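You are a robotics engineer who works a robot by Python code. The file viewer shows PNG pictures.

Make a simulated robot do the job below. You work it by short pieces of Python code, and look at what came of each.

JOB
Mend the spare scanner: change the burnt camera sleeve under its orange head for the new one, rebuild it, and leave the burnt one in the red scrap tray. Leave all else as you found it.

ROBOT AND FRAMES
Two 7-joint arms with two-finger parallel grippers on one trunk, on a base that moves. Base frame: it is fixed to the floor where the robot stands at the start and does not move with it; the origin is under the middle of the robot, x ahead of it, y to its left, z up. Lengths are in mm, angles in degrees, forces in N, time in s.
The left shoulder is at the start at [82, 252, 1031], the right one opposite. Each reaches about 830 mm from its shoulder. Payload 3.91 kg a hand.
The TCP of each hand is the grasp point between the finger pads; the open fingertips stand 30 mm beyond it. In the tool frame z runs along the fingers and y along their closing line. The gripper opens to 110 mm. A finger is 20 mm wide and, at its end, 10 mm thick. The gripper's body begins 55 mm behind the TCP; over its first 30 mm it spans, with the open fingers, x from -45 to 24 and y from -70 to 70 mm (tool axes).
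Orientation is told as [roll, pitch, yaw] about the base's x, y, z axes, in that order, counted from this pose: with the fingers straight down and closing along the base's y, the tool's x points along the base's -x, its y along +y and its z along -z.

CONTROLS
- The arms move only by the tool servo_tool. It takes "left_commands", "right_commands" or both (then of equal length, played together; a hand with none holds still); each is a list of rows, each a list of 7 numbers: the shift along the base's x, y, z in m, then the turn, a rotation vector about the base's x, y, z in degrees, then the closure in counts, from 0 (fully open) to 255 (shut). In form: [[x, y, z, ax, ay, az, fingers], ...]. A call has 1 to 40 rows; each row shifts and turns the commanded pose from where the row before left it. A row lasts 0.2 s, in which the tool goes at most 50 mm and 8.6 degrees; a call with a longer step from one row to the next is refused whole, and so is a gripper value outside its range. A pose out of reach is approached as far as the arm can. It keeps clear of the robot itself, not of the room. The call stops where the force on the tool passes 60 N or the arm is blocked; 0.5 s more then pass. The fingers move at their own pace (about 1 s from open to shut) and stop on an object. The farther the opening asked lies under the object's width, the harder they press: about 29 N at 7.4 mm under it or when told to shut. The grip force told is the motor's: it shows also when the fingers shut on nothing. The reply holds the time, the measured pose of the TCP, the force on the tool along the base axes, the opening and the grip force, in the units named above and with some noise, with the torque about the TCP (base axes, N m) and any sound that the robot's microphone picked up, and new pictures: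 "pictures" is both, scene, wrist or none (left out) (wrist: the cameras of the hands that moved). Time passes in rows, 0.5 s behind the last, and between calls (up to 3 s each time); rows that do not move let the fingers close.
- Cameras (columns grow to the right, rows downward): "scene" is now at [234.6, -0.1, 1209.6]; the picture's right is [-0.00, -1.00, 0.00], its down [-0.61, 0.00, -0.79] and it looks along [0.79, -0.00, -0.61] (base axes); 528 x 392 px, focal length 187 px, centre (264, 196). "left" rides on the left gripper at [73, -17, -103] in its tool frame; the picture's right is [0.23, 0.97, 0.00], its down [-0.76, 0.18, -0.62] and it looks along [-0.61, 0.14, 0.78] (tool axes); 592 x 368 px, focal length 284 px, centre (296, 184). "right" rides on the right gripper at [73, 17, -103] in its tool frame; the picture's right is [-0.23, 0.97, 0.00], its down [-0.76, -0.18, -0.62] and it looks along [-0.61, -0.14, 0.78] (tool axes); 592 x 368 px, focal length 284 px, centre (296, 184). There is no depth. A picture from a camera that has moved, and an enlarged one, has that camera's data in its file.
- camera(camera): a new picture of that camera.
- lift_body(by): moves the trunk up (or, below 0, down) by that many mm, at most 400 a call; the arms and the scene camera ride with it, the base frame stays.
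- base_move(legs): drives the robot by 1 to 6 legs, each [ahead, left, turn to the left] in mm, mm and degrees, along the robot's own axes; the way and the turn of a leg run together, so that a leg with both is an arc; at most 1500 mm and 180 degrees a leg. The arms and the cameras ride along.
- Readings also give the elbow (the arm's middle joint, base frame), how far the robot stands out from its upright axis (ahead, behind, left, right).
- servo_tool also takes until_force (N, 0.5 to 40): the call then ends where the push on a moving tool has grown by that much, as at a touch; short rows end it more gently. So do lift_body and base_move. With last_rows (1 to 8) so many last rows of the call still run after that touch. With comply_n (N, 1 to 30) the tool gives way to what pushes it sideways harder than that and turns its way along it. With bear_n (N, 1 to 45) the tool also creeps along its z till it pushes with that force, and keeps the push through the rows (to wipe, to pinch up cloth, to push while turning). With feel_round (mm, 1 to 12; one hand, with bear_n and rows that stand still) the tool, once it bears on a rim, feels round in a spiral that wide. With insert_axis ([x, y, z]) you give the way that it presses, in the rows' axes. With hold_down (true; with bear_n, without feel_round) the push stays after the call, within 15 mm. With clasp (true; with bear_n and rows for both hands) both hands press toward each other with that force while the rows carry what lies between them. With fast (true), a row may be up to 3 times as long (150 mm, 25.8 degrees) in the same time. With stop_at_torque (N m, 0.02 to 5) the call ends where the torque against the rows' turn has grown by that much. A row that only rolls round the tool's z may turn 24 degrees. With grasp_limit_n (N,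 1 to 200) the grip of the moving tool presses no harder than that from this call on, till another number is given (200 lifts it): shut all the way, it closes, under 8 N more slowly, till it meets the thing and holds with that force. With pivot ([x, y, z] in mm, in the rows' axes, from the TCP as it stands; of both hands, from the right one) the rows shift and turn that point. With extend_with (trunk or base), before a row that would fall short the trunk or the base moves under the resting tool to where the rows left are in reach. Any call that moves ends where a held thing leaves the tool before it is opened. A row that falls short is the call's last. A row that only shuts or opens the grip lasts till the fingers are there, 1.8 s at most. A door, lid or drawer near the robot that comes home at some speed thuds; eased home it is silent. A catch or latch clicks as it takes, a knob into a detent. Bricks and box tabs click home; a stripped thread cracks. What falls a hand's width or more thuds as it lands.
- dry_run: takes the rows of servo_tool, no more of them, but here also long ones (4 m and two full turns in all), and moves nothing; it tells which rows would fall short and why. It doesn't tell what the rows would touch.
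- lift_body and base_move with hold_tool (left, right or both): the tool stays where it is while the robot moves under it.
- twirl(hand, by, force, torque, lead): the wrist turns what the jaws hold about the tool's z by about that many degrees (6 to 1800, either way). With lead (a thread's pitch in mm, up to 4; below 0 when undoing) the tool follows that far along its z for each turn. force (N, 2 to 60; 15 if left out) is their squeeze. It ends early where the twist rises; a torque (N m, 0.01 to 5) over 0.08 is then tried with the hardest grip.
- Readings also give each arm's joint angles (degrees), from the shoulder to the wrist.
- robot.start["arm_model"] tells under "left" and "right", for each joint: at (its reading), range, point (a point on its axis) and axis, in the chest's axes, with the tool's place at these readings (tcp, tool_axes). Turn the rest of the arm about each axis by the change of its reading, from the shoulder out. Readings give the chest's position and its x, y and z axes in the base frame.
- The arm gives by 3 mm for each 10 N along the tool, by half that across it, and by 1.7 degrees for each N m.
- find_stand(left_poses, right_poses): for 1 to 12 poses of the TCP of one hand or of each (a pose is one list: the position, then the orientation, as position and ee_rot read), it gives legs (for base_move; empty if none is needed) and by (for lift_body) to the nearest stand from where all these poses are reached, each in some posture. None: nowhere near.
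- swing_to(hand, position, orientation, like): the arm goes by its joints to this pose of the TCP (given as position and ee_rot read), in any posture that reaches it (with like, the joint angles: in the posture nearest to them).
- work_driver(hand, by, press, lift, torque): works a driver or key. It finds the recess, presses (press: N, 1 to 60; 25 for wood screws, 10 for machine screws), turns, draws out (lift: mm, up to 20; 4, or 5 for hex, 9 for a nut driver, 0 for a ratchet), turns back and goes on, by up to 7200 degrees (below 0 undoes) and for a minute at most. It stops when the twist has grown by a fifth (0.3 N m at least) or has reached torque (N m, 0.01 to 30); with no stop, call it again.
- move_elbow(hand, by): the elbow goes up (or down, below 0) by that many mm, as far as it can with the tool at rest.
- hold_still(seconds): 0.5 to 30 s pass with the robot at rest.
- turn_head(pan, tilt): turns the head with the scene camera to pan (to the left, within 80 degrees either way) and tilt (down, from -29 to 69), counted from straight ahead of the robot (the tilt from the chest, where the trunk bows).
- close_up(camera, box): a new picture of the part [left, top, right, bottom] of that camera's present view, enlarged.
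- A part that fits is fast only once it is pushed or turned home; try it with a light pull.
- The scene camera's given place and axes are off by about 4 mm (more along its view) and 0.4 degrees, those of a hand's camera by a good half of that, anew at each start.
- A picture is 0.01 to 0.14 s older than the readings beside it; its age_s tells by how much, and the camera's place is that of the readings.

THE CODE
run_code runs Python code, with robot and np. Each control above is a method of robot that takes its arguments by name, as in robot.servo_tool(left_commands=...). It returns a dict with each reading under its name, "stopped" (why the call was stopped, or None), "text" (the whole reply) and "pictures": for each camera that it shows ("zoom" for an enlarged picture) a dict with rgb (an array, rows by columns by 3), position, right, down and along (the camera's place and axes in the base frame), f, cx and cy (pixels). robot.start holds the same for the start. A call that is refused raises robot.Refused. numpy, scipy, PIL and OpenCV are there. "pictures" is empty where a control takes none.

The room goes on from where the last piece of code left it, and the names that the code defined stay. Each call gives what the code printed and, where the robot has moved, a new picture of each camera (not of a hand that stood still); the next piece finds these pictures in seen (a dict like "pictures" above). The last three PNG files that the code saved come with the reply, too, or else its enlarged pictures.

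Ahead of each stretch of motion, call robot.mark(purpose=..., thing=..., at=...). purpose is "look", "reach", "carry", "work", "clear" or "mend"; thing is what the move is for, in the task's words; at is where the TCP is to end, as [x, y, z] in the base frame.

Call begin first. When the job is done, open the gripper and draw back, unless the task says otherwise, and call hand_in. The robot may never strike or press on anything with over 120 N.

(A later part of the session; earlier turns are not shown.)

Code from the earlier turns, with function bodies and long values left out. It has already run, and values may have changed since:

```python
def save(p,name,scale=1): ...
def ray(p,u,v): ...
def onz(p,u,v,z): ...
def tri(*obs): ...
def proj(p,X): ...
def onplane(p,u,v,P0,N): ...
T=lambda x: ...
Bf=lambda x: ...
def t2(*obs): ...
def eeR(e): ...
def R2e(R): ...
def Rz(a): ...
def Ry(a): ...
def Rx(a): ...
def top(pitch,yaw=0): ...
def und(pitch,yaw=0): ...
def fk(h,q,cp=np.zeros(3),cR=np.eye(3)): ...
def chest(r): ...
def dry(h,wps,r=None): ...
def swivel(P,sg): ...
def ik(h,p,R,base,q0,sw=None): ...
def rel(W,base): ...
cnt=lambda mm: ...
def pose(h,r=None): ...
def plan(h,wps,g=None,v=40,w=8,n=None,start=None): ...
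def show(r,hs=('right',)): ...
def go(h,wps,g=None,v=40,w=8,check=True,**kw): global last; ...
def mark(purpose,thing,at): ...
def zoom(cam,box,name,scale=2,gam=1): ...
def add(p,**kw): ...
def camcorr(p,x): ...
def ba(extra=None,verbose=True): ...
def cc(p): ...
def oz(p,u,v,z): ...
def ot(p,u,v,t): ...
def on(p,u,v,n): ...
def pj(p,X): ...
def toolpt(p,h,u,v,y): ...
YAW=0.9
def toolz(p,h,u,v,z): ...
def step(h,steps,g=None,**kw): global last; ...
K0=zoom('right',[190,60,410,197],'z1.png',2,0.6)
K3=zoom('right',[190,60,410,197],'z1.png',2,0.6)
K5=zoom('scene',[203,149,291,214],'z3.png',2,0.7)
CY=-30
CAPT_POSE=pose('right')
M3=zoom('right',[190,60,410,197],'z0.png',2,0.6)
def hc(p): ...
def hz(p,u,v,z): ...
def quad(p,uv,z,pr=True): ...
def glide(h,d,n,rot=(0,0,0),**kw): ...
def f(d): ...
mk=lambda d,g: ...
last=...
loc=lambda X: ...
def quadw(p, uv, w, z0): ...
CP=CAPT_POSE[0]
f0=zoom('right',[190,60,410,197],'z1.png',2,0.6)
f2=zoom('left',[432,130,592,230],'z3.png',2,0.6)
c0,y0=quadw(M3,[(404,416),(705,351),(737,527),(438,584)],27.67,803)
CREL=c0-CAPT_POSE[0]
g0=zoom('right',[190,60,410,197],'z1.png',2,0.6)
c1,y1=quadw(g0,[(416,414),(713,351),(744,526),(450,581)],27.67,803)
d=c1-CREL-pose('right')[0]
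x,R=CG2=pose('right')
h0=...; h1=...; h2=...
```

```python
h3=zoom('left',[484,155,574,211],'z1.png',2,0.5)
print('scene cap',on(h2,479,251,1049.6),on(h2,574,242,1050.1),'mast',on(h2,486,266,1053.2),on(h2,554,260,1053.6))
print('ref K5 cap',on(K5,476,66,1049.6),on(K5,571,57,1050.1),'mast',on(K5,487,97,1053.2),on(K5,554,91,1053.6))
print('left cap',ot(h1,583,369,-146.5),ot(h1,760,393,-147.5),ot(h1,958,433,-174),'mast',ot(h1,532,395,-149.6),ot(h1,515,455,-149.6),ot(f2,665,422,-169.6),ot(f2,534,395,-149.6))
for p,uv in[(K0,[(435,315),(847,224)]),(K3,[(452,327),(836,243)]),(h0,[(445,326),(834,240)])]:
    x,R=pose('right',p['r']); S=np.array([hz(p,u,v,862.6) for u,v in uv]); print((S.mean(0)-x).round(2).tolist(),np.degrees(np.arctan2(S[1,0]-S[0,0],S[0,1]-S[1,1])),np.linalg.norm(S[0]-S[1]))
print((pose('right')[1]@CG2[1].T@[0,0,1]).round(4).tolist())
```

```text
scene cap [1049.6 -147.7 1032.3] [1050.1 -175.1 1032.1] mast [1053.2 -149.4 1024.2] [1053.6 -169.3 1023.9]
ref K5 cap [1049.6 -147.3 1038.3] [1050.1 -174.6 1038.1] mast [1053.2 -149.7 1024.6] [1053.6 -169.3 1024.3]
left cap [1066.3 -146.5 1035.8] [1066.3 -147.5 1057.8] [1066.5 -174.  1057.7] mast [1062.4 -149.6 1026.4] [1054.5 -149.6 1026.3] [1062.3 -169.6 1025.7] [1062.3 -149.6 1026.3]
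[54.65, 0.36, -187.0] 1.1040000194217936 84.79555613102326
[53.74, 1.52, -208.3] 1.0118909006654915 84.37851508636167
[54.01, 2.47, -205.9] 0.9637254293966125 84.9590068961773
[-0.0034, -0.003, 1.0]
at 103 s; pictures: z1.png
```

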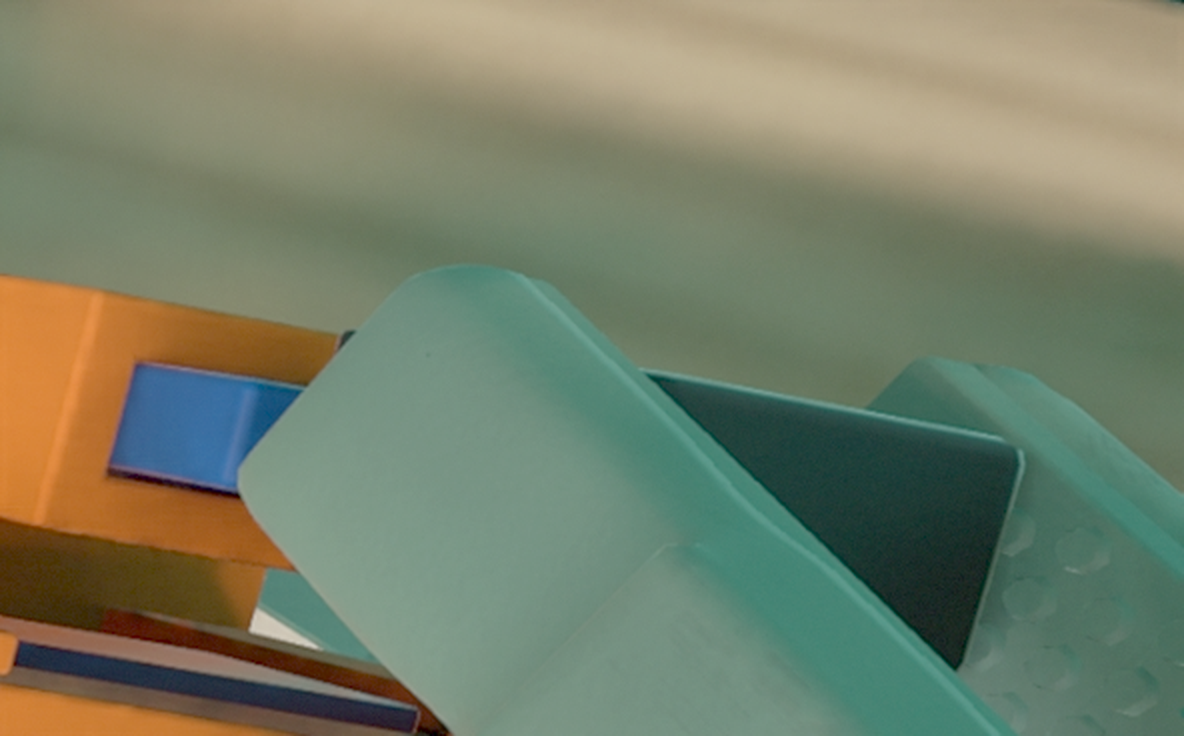

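```python
mark('carry','black cap',pose('right')[0]+[-0.25,2.1,-5.5])
glide('right',[-0.2,2.1,-5.5],3,rot=(-0.1,0.1,0.1),until_force=6)
i0=zoom('right',[190,60,410,197],'z1.png',2,0.6)
i1=zoom('left',[432,130,592,230],'z2.png',2,0.6)
i2=zoom('scene',[203,135,291,200],'z3.png',2,0.7)
```

```text
t 104.1 stopped None
right [1045.8 -157.1 1062.8] ypr [-32.1, -0.51, 1.18] F [-0.6  0.1 -0.1] M [0.04, 0.0, 0.04] open 27.2 29.4 q [105.1, -5.7, -99.0, 50.9, -107.7, 63.5, 52.9] elb [ 715.7 -363.1 1251. ]
   right joints allow a turn about the tool's z of [120.0, -220.0]
at 104 s; pictures: scene, right, z1.png, z2.png, z3.png
```

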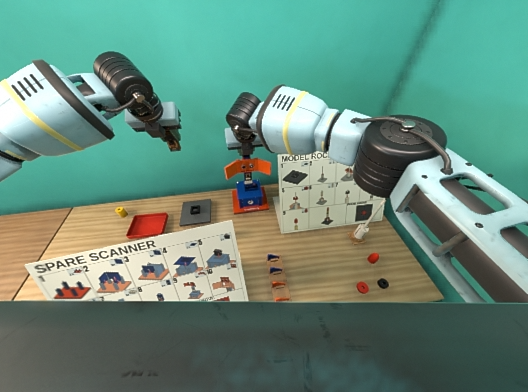

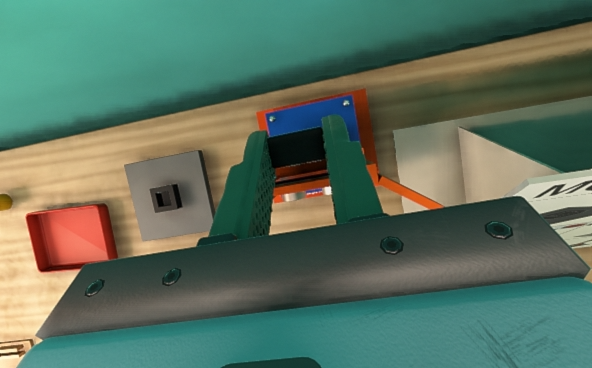

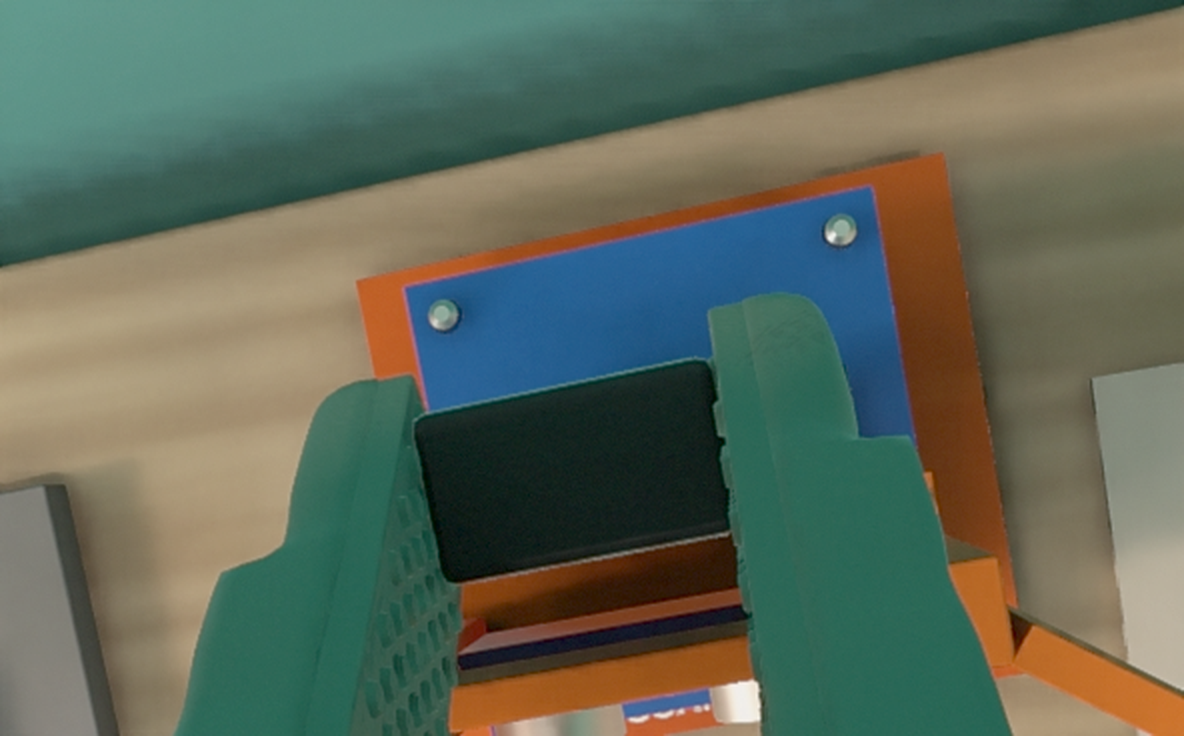

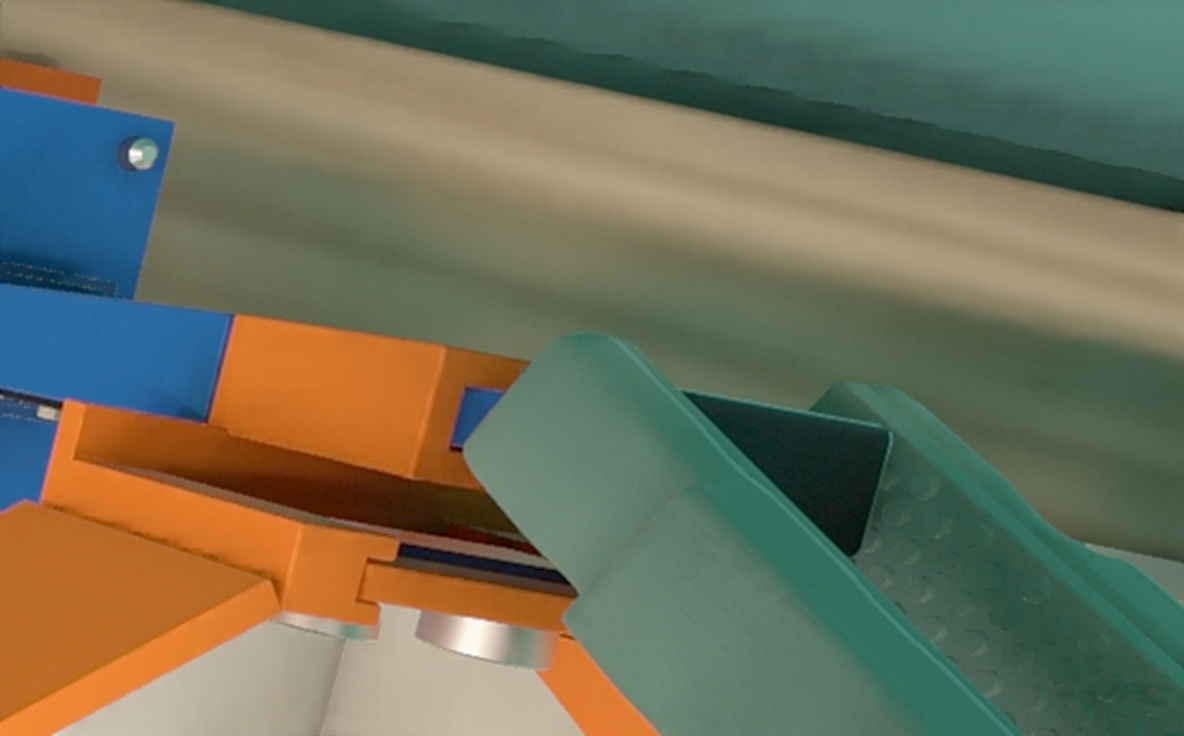

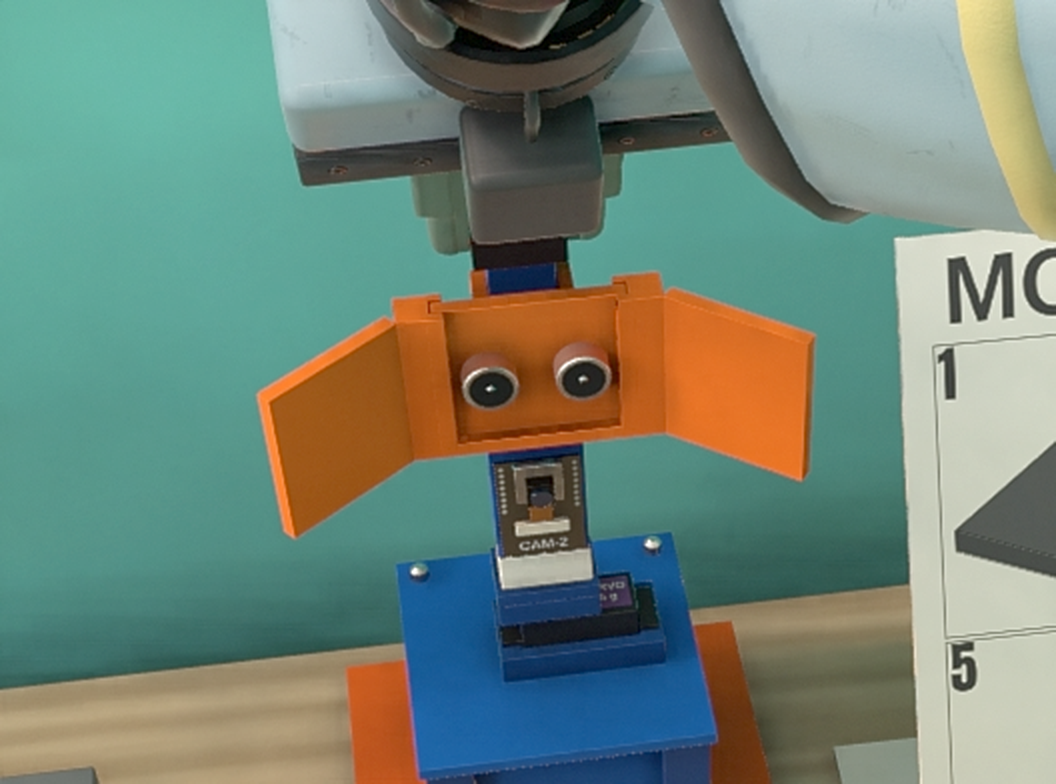

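```python
print('scene cap',on(i2,473,271,1049.4),on(i2,568,261,1049.9),'mast',on(i2,487,275,1053.2),on(i2,555,268,1053.6))
print('left cap',ot(i1,690,391,-147),ot(i1,886,428,-172))
for p,uv in[(i0,[(443,316),(840,230)])]:
    x,R=pose('right',p['r']); S=np.array([hz(p,u,v,862.6) for u,v in uv]); print((S.mean(0)-x).round(2).tolist(),np.degrees(np.arctan2(S[1,0]-S[0,0],S[0,1]-S[1,1])),np.linalg.norm(S[0]-S[1]))
for p,uv in[(K0,(1011,568)),(h0,(972,565)),(i0,(997,558))]:
    print((hz(p,*uv,1026)-pose('right',p['r'])[0]).round(2).tolist())
```

```text
scene cap [1049.4 -145.6 1025.7] [1049.9 -173.2 1025.8] mast [1053.2 -149.6 1021. ] [1053.6 -169.5 1021. ]
left cap [1065.3 -147.  1050. ] [1065.7 -172.  1051.4]
[55.2, -0.06, -200.2] 1.129414741740485 85.01385195900896
[-4.36, -38.76, -23.6]
[-5.09, -37.43, -42.5]
[-4.13, -39.76, -36.8]
at 104 s; pictures: none, as the robot has not moved
```

```python
mark('work','black cap: press it home on the mast',pose('right')[0]+[0.5,-0.2,-12])
step('right',[[0.5,-0.2,-0.6]]+[[0,0,-1]]*3+[[0,0,-1.5]]*4+[[0,0,-1]]*7,until_force=8)
j0=zoom('right',[190,60,410,197],'z1.png',2,0.6)
j1=zoom('left',[432,130,592,230],'z2.png',2,0.6)
j2=zoom('scene',[203,149,291,214],'z3.png',2,0.7)
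```

```text
t 107.4 stopped stopped in row 14 (right hand): the force on the tool changed by as much as was asked; the commanded pose now lies on the row's line, as far along as the tool got
right [1046.5 -158.2 1051.7] ypr [-32.5, -0.42, 1.23] F [ 0.5 -0.4  1. ] M [-0.0, -0.02, -0.01] open 27.2 29.2 q [104.2, -5.5, -99.6, 51.3, -108.6, 62.5, 53.7] elb [ 713.  -361.8 1242.5]
   right joints allow a turn about the tool's z of [120.0, -220.0]
   stopped in row 14 (right hand) the force on the tool changed by as much as was asked; the commanded pose now lies on the row's line, as far along as the tool got
at 107 s; pictures: scene, right, z1.png, z2.png, z3.png
```

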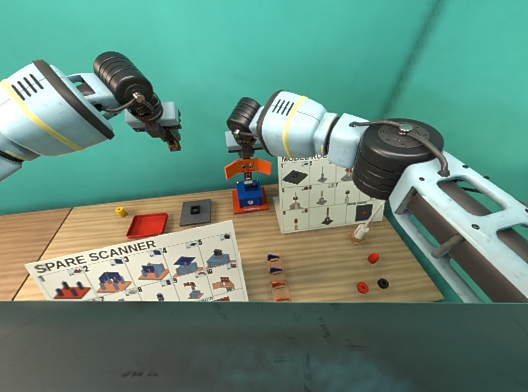

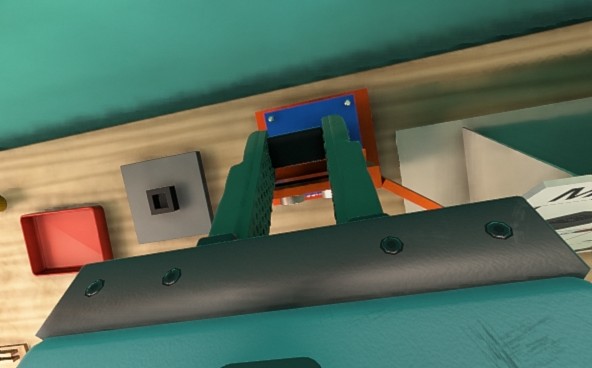

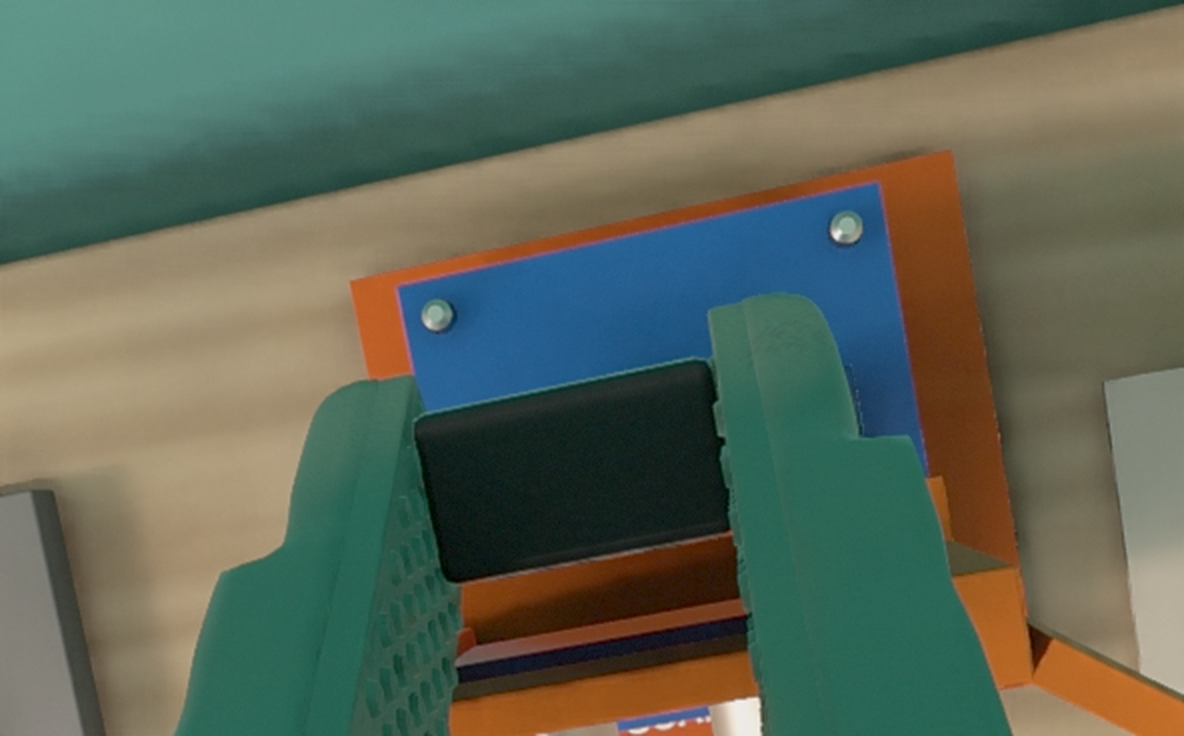

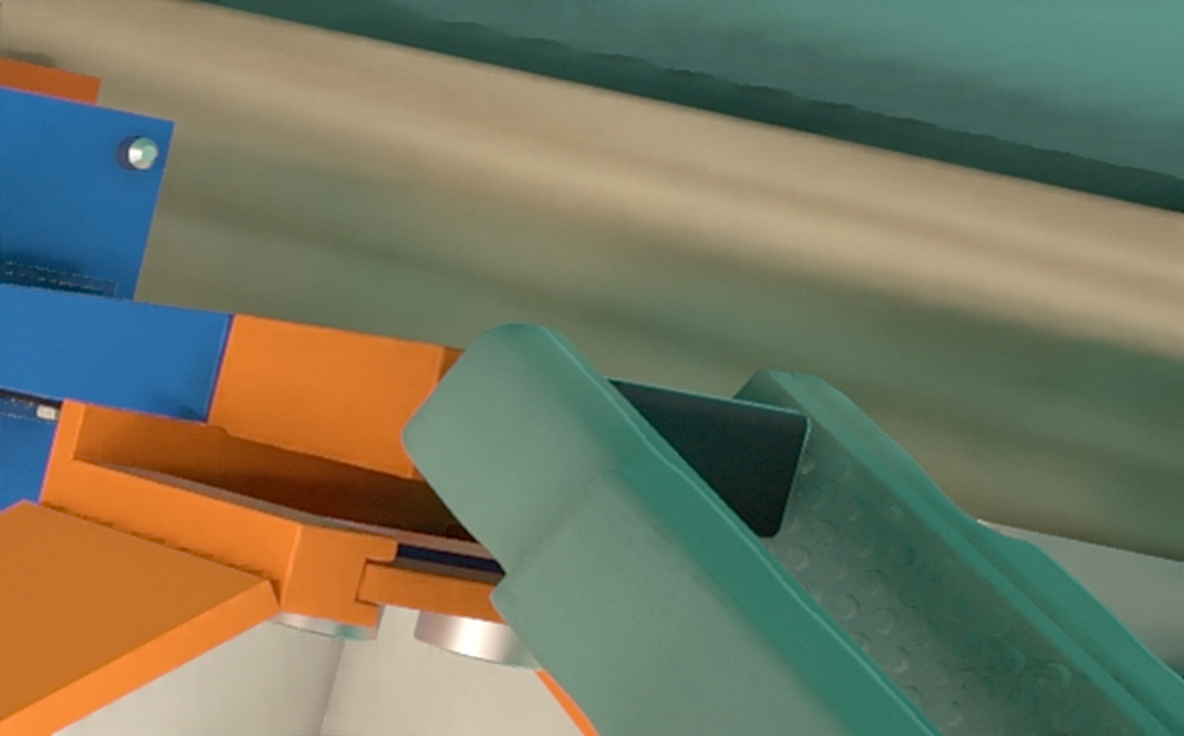

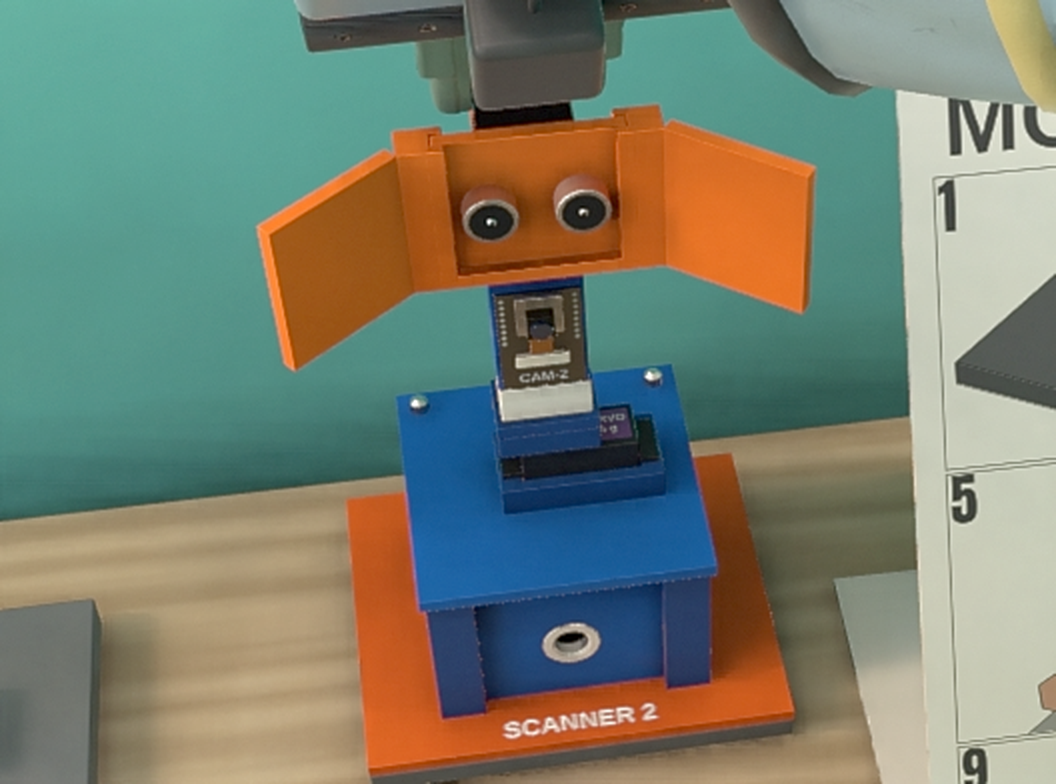

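```python
step('right',[[0.12,0,-1]]*10,until_force=20)
print(last['text'][-400:])
k0=zoom('right',[190,60,410,197],'z1.png',2,0.6)
k1=zoom('left',[432,130,592,230],'z2.png',2,0.6)
```

```text
t 109.8 stopped None
right [1047.4 -157.2 1052.6] ypr [-32.5, -0.34, 1.29] F [-1.6 -1.2 18.7] M [-0.03, -0.01, 0.01] open 27.2 29.1 q [103.7, -6.0, -99.4, 50.0, -108.5, 62.2, 52.9] elb [ 716.1 -359.3 1241.8]
   right joints allow a turn about the tool's z of [120.0, -220.0]
   heard snap
.9]
right_elbow: [801.0, 16.1, 1241.8]
right joints allow a turn about the tool's z of: [120.0, -220.0]
trunk travel left (down, up): [-492.0, 22.0]
robot x, y, heading: [409.3, 77.0, 18.9]
stands out: [673.0, 280.0, 537.0, 313.0]
chest position: [408.7, 79.6, 1244.2]
chest axes: [[0.9247, 0.3138, -0.2156], [-0.3213, 0.947, 0.0003], [0.2042, 0.069, 0.9765]]
head pan, tilt: [-0.1, 48.1]
heard: snap
at 110 s; pictures: scene, z1.png, z2.png
```

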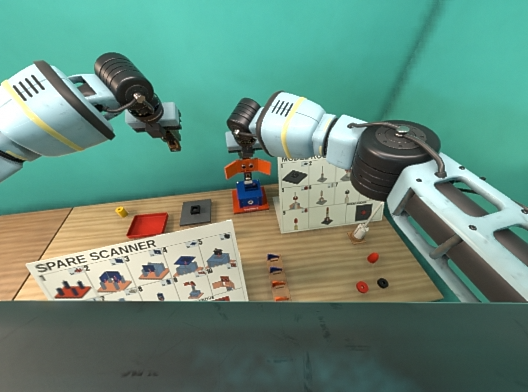

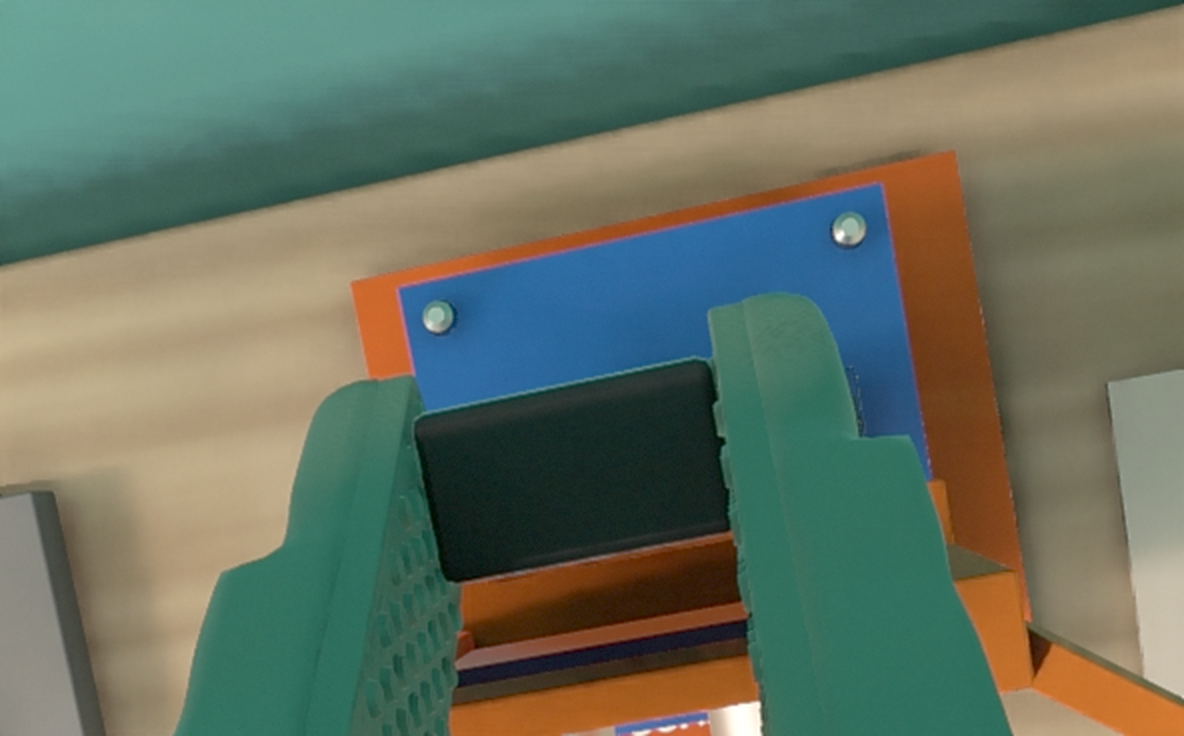

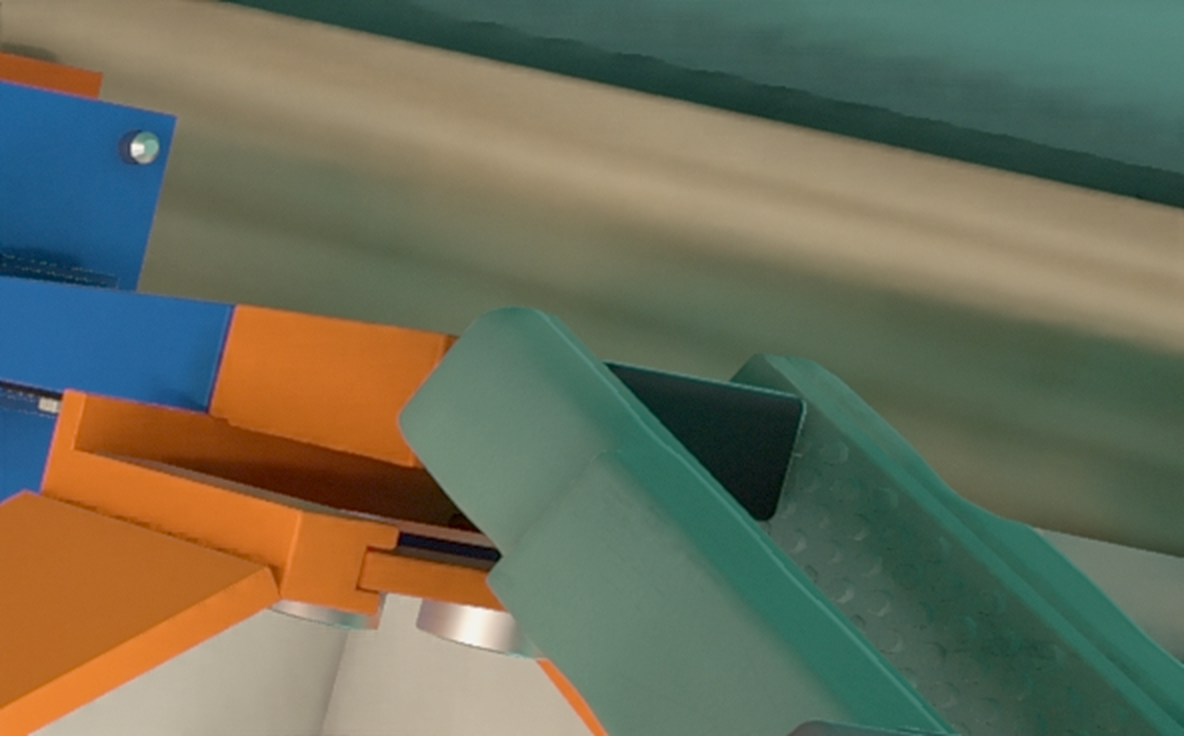

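```python
mark('work','black cap: light pull to check it holds',pose('right')[0])
step('right',[[-0.24,0,2]])
if T(last['right_force'])[2]>10:
    step('right',[[-0.3,-0.05,2.5]]*3+[[0,0,0]]*2)
```

```text
t 110.1 stopped None
right [1047.4 -157.3 1052.6] ypr [-32.3, -0.34, 1.29] F [-1.7 -0.9 16.4] M [-0.02, -0.02, -0.01] open 27.2 29.3 q [103.8, -6.0, -99.4, 50.1, -108.5, 62.2, 53.0] elb [ 716.9 -360.1 1239.7]
   right joints allow a turn about the tool's z of [120.0, -220.0]
t 111.2 stopped None
right [1047.7 -157.4 1052.7] ypr [-32.0, -0.25, 1.24] F [ 0.4 -0.5 -2.8] M [0.01, -0.03, -0.01] open 27.2 28.9 q [104.0, -5.8, -99.3, 50.5, -108.2, 62.6, 53.0] elb [ 714.6 -361.  1242.9]
   left_mean force [-0.11, -0.02, -0.33]
   right_mean force [-0.3, -0.25, -1.6]
   right joints allow a turn about the tool's z of [120.0, -220.0]
at 111 s; pictures: scene
```

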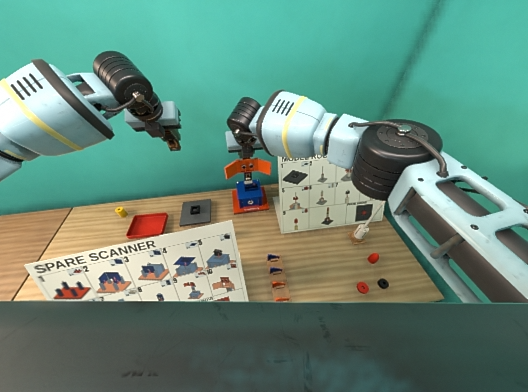

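```python
last=robot.hold_still(seconds=0.6); show(last)
Fz=last.get('right_mean force',last['right_force'])[2]; print(Fz)
if Fz<-1.2 and 'heard' not in last:
    mark('clear','black cap',pose('right')[0])
    step('right',[[0,0,-1.0,0,0,0,255],[0,0,0,0,0,0,cnt(52)]])
l0=zoom('right',[190,60,410,197],'z1.png',2,0.6)
l1=zoom('left',[432,130,592,230],'z2.png',2,0.6)
```

```text
t 111.8 stopped None
right [1047.8 -157.5 1052.7] ypr [-32.0, -0.25, 1.24] F [ 0.3  0.1 -4.3] M [0.01, 0.0, 0.05] open 27.2 28.6 q [104.0, -5.8, -99.3, 50.4, -108.2, 62.6, 52.9] elb [ 714.6 -361.  1242.9]
   left_mean force [-0.01, -0.14, -0.34]
   right_mean force [0.01, -0.14, -3.02]
-3.02
t 112.6 stopped None
right [1047.9 -157.1 1052.2] ypr [-32.0, -0.34, 0.79] F [0.3 0.1 0.3] M [-0.03, -0.03, 0.02] open 52.1 0.0 q [103.9, -6.1, -99.4, 50.1, -108.3, 62.6, 53.3] elb [ 715.5 -361.  1242.7]
   right joints allow a turn about the tool's z of [120.0, -220.0]
   heard pop
at 113 s; pictures: scene, right, z1.png, z2.png
```

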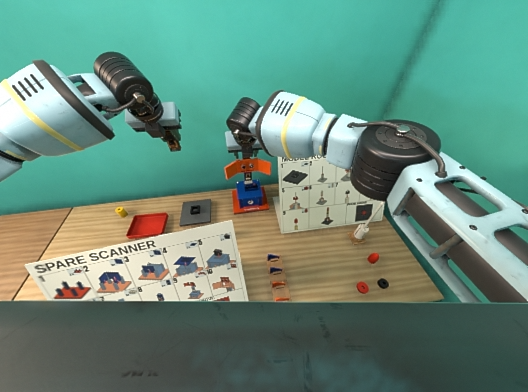

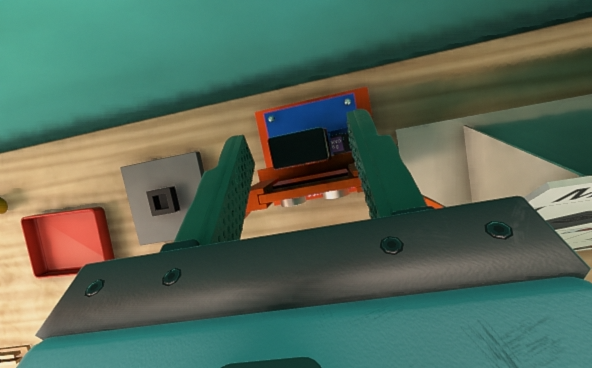

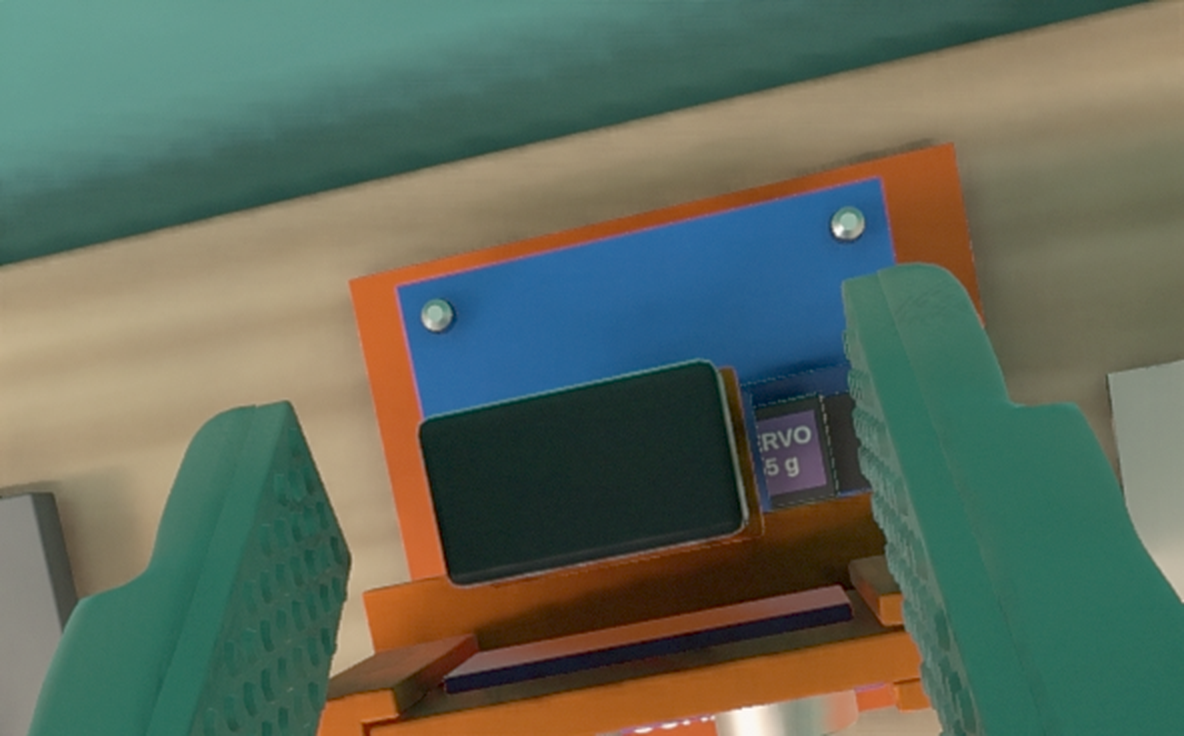

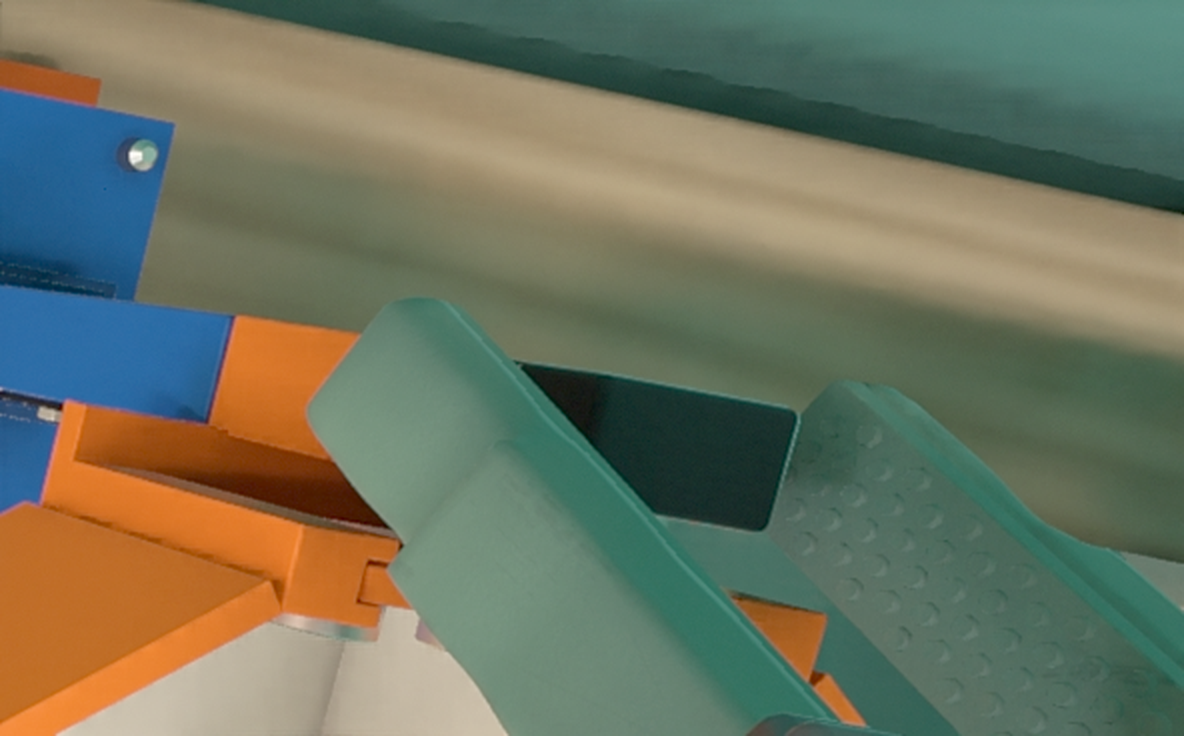

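```python
c1,y1=quadw(l0,[(415,423),(713,357),(745,533),(448,588)],27.67,1040)
x,R=pose('right')
mark('mend','black cap: lift it clear and press it home again',x)
step('right',[[0,c1[1]-x[1]-0.2,0,0,0,0,cnt(34)],[0,0,0],[0,0,0],[0,0,0]],g=255)
glide('right',[0,0,14],4,until_force=12)
m0=zoom('right',[190,60,410,197],'z1.png',2,0.6)
m1=zoom('left',[432,130,592,230],'z2.png',2,0.6)
m2=zoom('scene',[203,135,291,200],'z3.png',2,0.7)
```

```text
centre [1059.18, -157.62, 1041.27] w 27.67 d 15.62 yaw 0.92 rel [11.33, -0.48, -10.93] tool [3.81, 0.57, 15.28]
t 114.0 stopped None
right [1047.3 -158.1 1049.5] ypr [-32.0, -0.34, 0.99] F [-0.1  0.5  0.3] M [-0.04, -0.0, -0.04] open 27.0 28.8 q [103.8, -5.9, -99.4, 50.2, -108.4, 62.6, 53.2] elb [ 716.2 -364.8 1240. ]
   left_mean force [-0.12, 0.72, -0.47]
   right_mean force [-0.38, 0.77, 0.01]
   right joints allow a turn about the tool's z of [120.0, -220.0]
   heard snap
t 115.2 stopped None
right [1047.1 -157.2 1063.8] ypr [-32.0, -0.34, 0.99] F [0.4 0.  0.7] M [-0.01, -0.02, 0.02] open 27.0 29.0 q [105.1, -5.7, -98.7, 50.7, -107.7, 63.7, 52.8] elb [ 717.  -361.5 1250.7]
   right joints allow a turn about the tool's z of [120.0, -220.0]
   heard pop
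at 115 s; pictures: scene, right, z1.png, z2.png, z3.png
```

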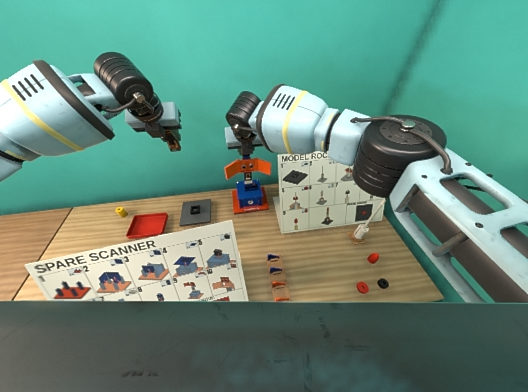

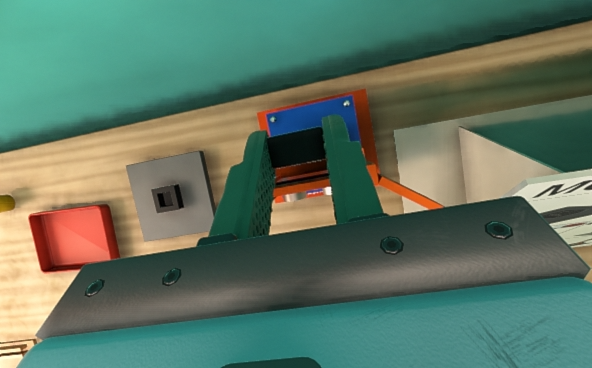

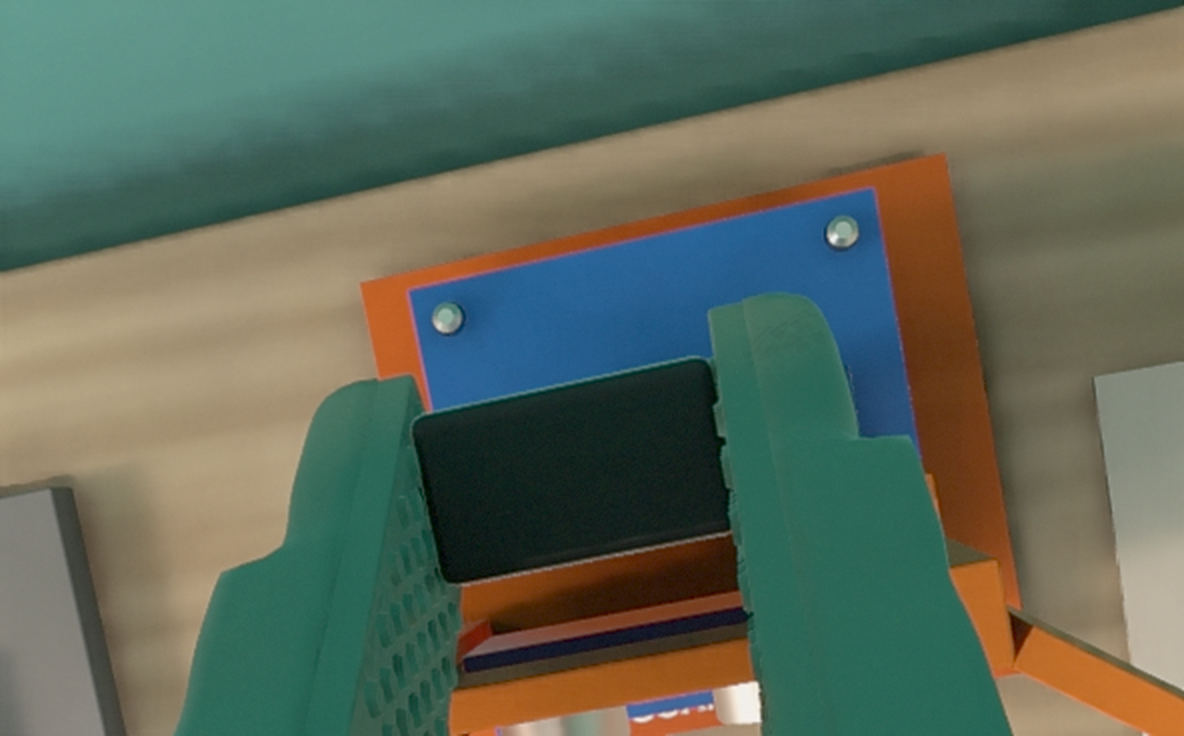

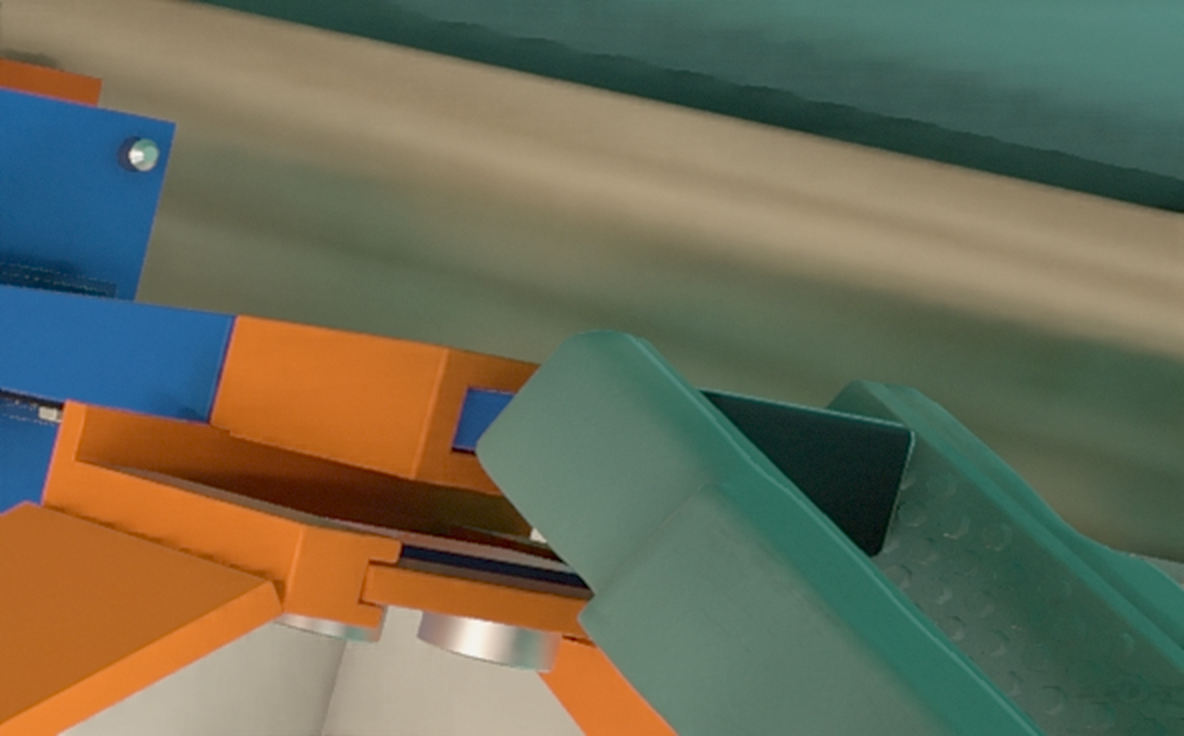

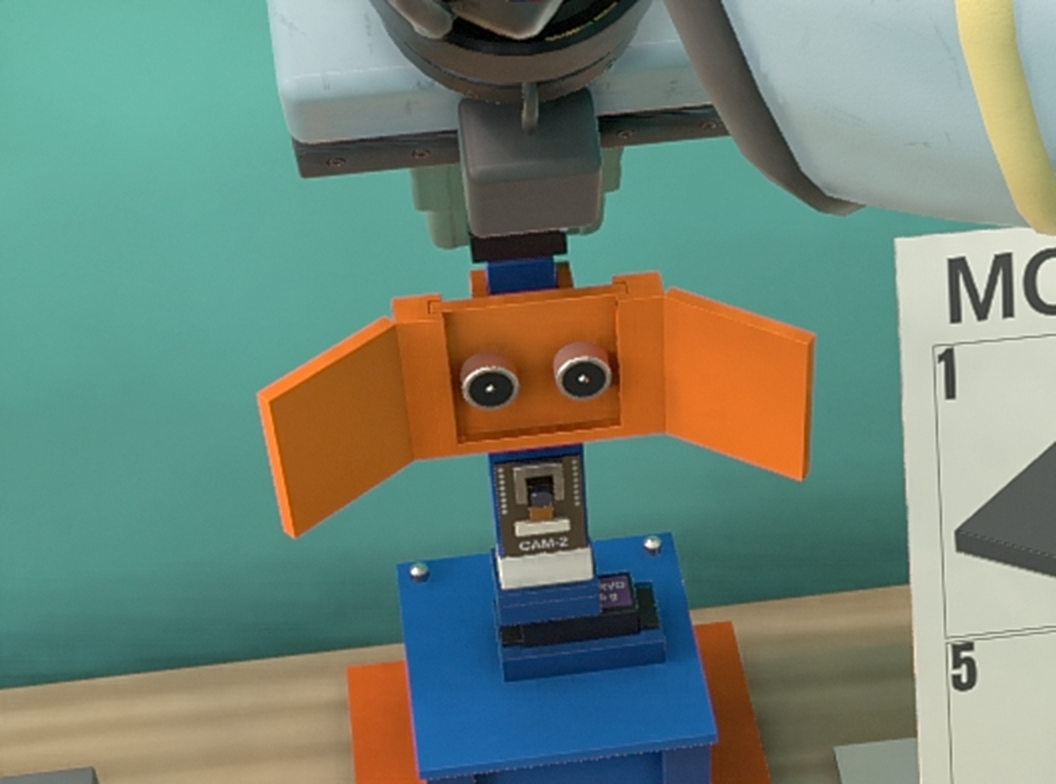

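```python
mark('work','black cap: press it home on the mast',pose('right')[0]+[0,-0.3,-14])
step('right',[[0,-0.3,-2],[0,0,-1.5],[0,0,-1.5]]+[[0,0,-3]]*3+[[0.05,0,-1.5]]*6,until_force=20)
n1=zoom('left',[432,130,592,230],'z2.png',2,0.6)
```

```text
t 117.8 stopped None
right [1047.6 -158.3 1050. ] ypr [-32.5, -0.25, 0.94] F [ 0.5  0.7 17.7] M [-0.07, -0.07, -0.04] open 26.9 29.0 q [103.7, -5.7, -99.4, 50.7, -109.0, 62.2, 53.7] elb [ 716.1 -362.7 1239.3]
   right joints allow a turn about the tool's z of [120.0, -220.0]
   heard snap
at 118 s; pictures: scene, right, z2.png
```

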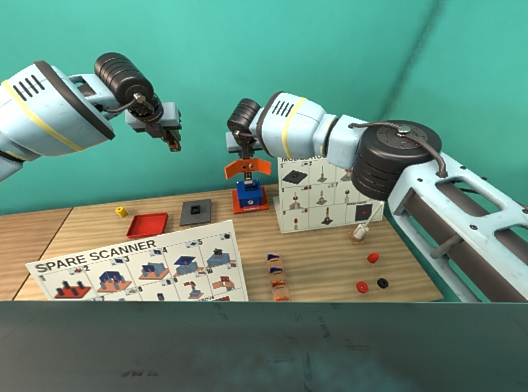

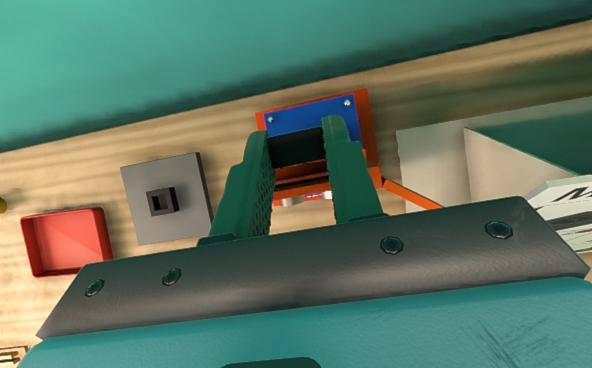

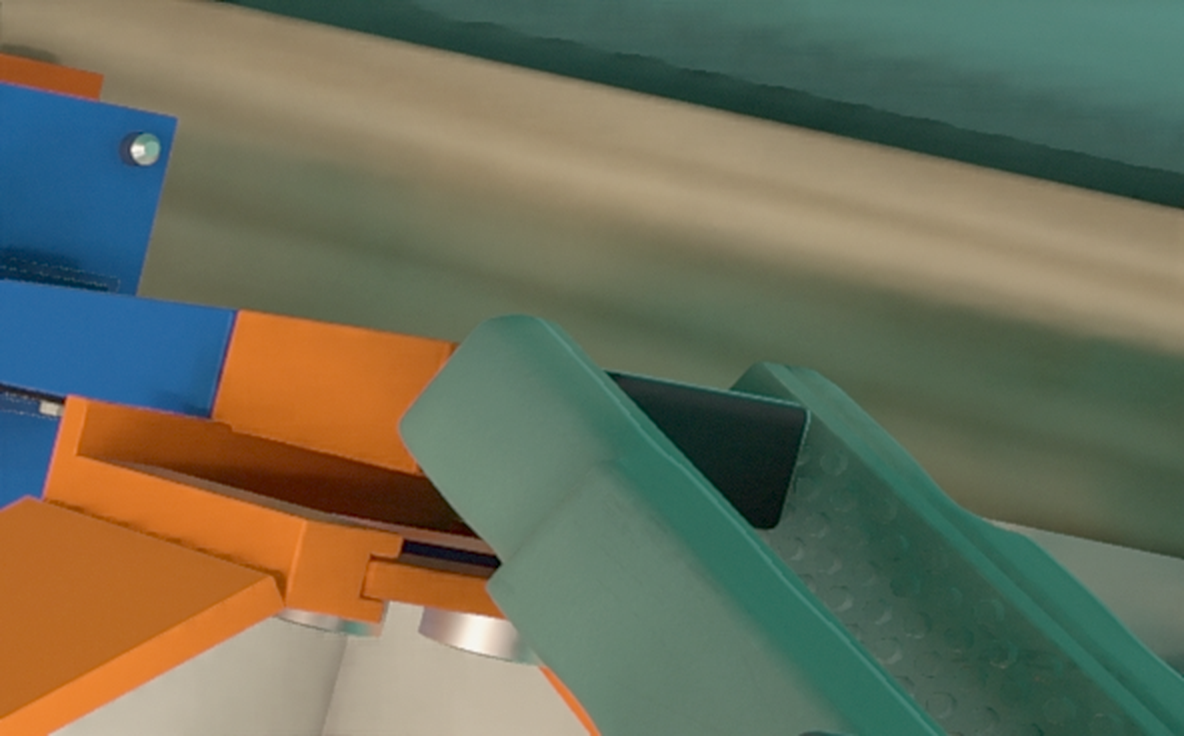

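```python
mark('clear','black cap',pose('right')[0])
step('right',[[-0.05,0,3],[-0.05,0,3],[0,0,0]])
print(T(last['right_force']))
if 'heard' not in last:
    step('right',[[0,0,0,0,0,0,cnt(24.5)],[0,0,0,0,0,0,cnt(30)],[0,0,0,0,0,0,cnt(56)]])
o0=zoom('right',[190,60,410,197],'z1.png',2,0.6)
o1=zoom('left',[432,130,592,230],'z2.png',2,0.6)
```

```text
t 118.5 stopped None
right [1047.9 -158.6 1050. ] ypr [-32.3, -0.25, 1.04] F [-0.8 -0.4  7.4] M [-0.06, -0.03, -0.01] open 26.9 29.2 q [103.9, -5.6, -99.3, 50.9, -108.8, 62.4, 53.6] elb [ 717.3 -362.9 1243.5]
   right joints allow a turn about the tool's z of [120.0, -220.0]
[-0.8 -0.4  7.4]
t 119.9 stopped None
right [1046.5 -158.  1049.7] ypr [-32.3, -0.25, 1.04] F [-0.5  0.1  0.1] M [0.02, 0.01, 0.0] open 56.1 0.1 q [103.9, -5.7, -99.3, 50.8, -108.8, 62.5, 53.6] elb [ 717.3 -362.9 1243.5]
   left_mean force [-0.14, 0.08, -0.28]
   right_mean force [0.06, 0.15, -0.55]
   right joints allow a turn about the tool's z of [120.0, -220.0]
at 120 s; pictures: scene, right, z1.png, z2.png
```

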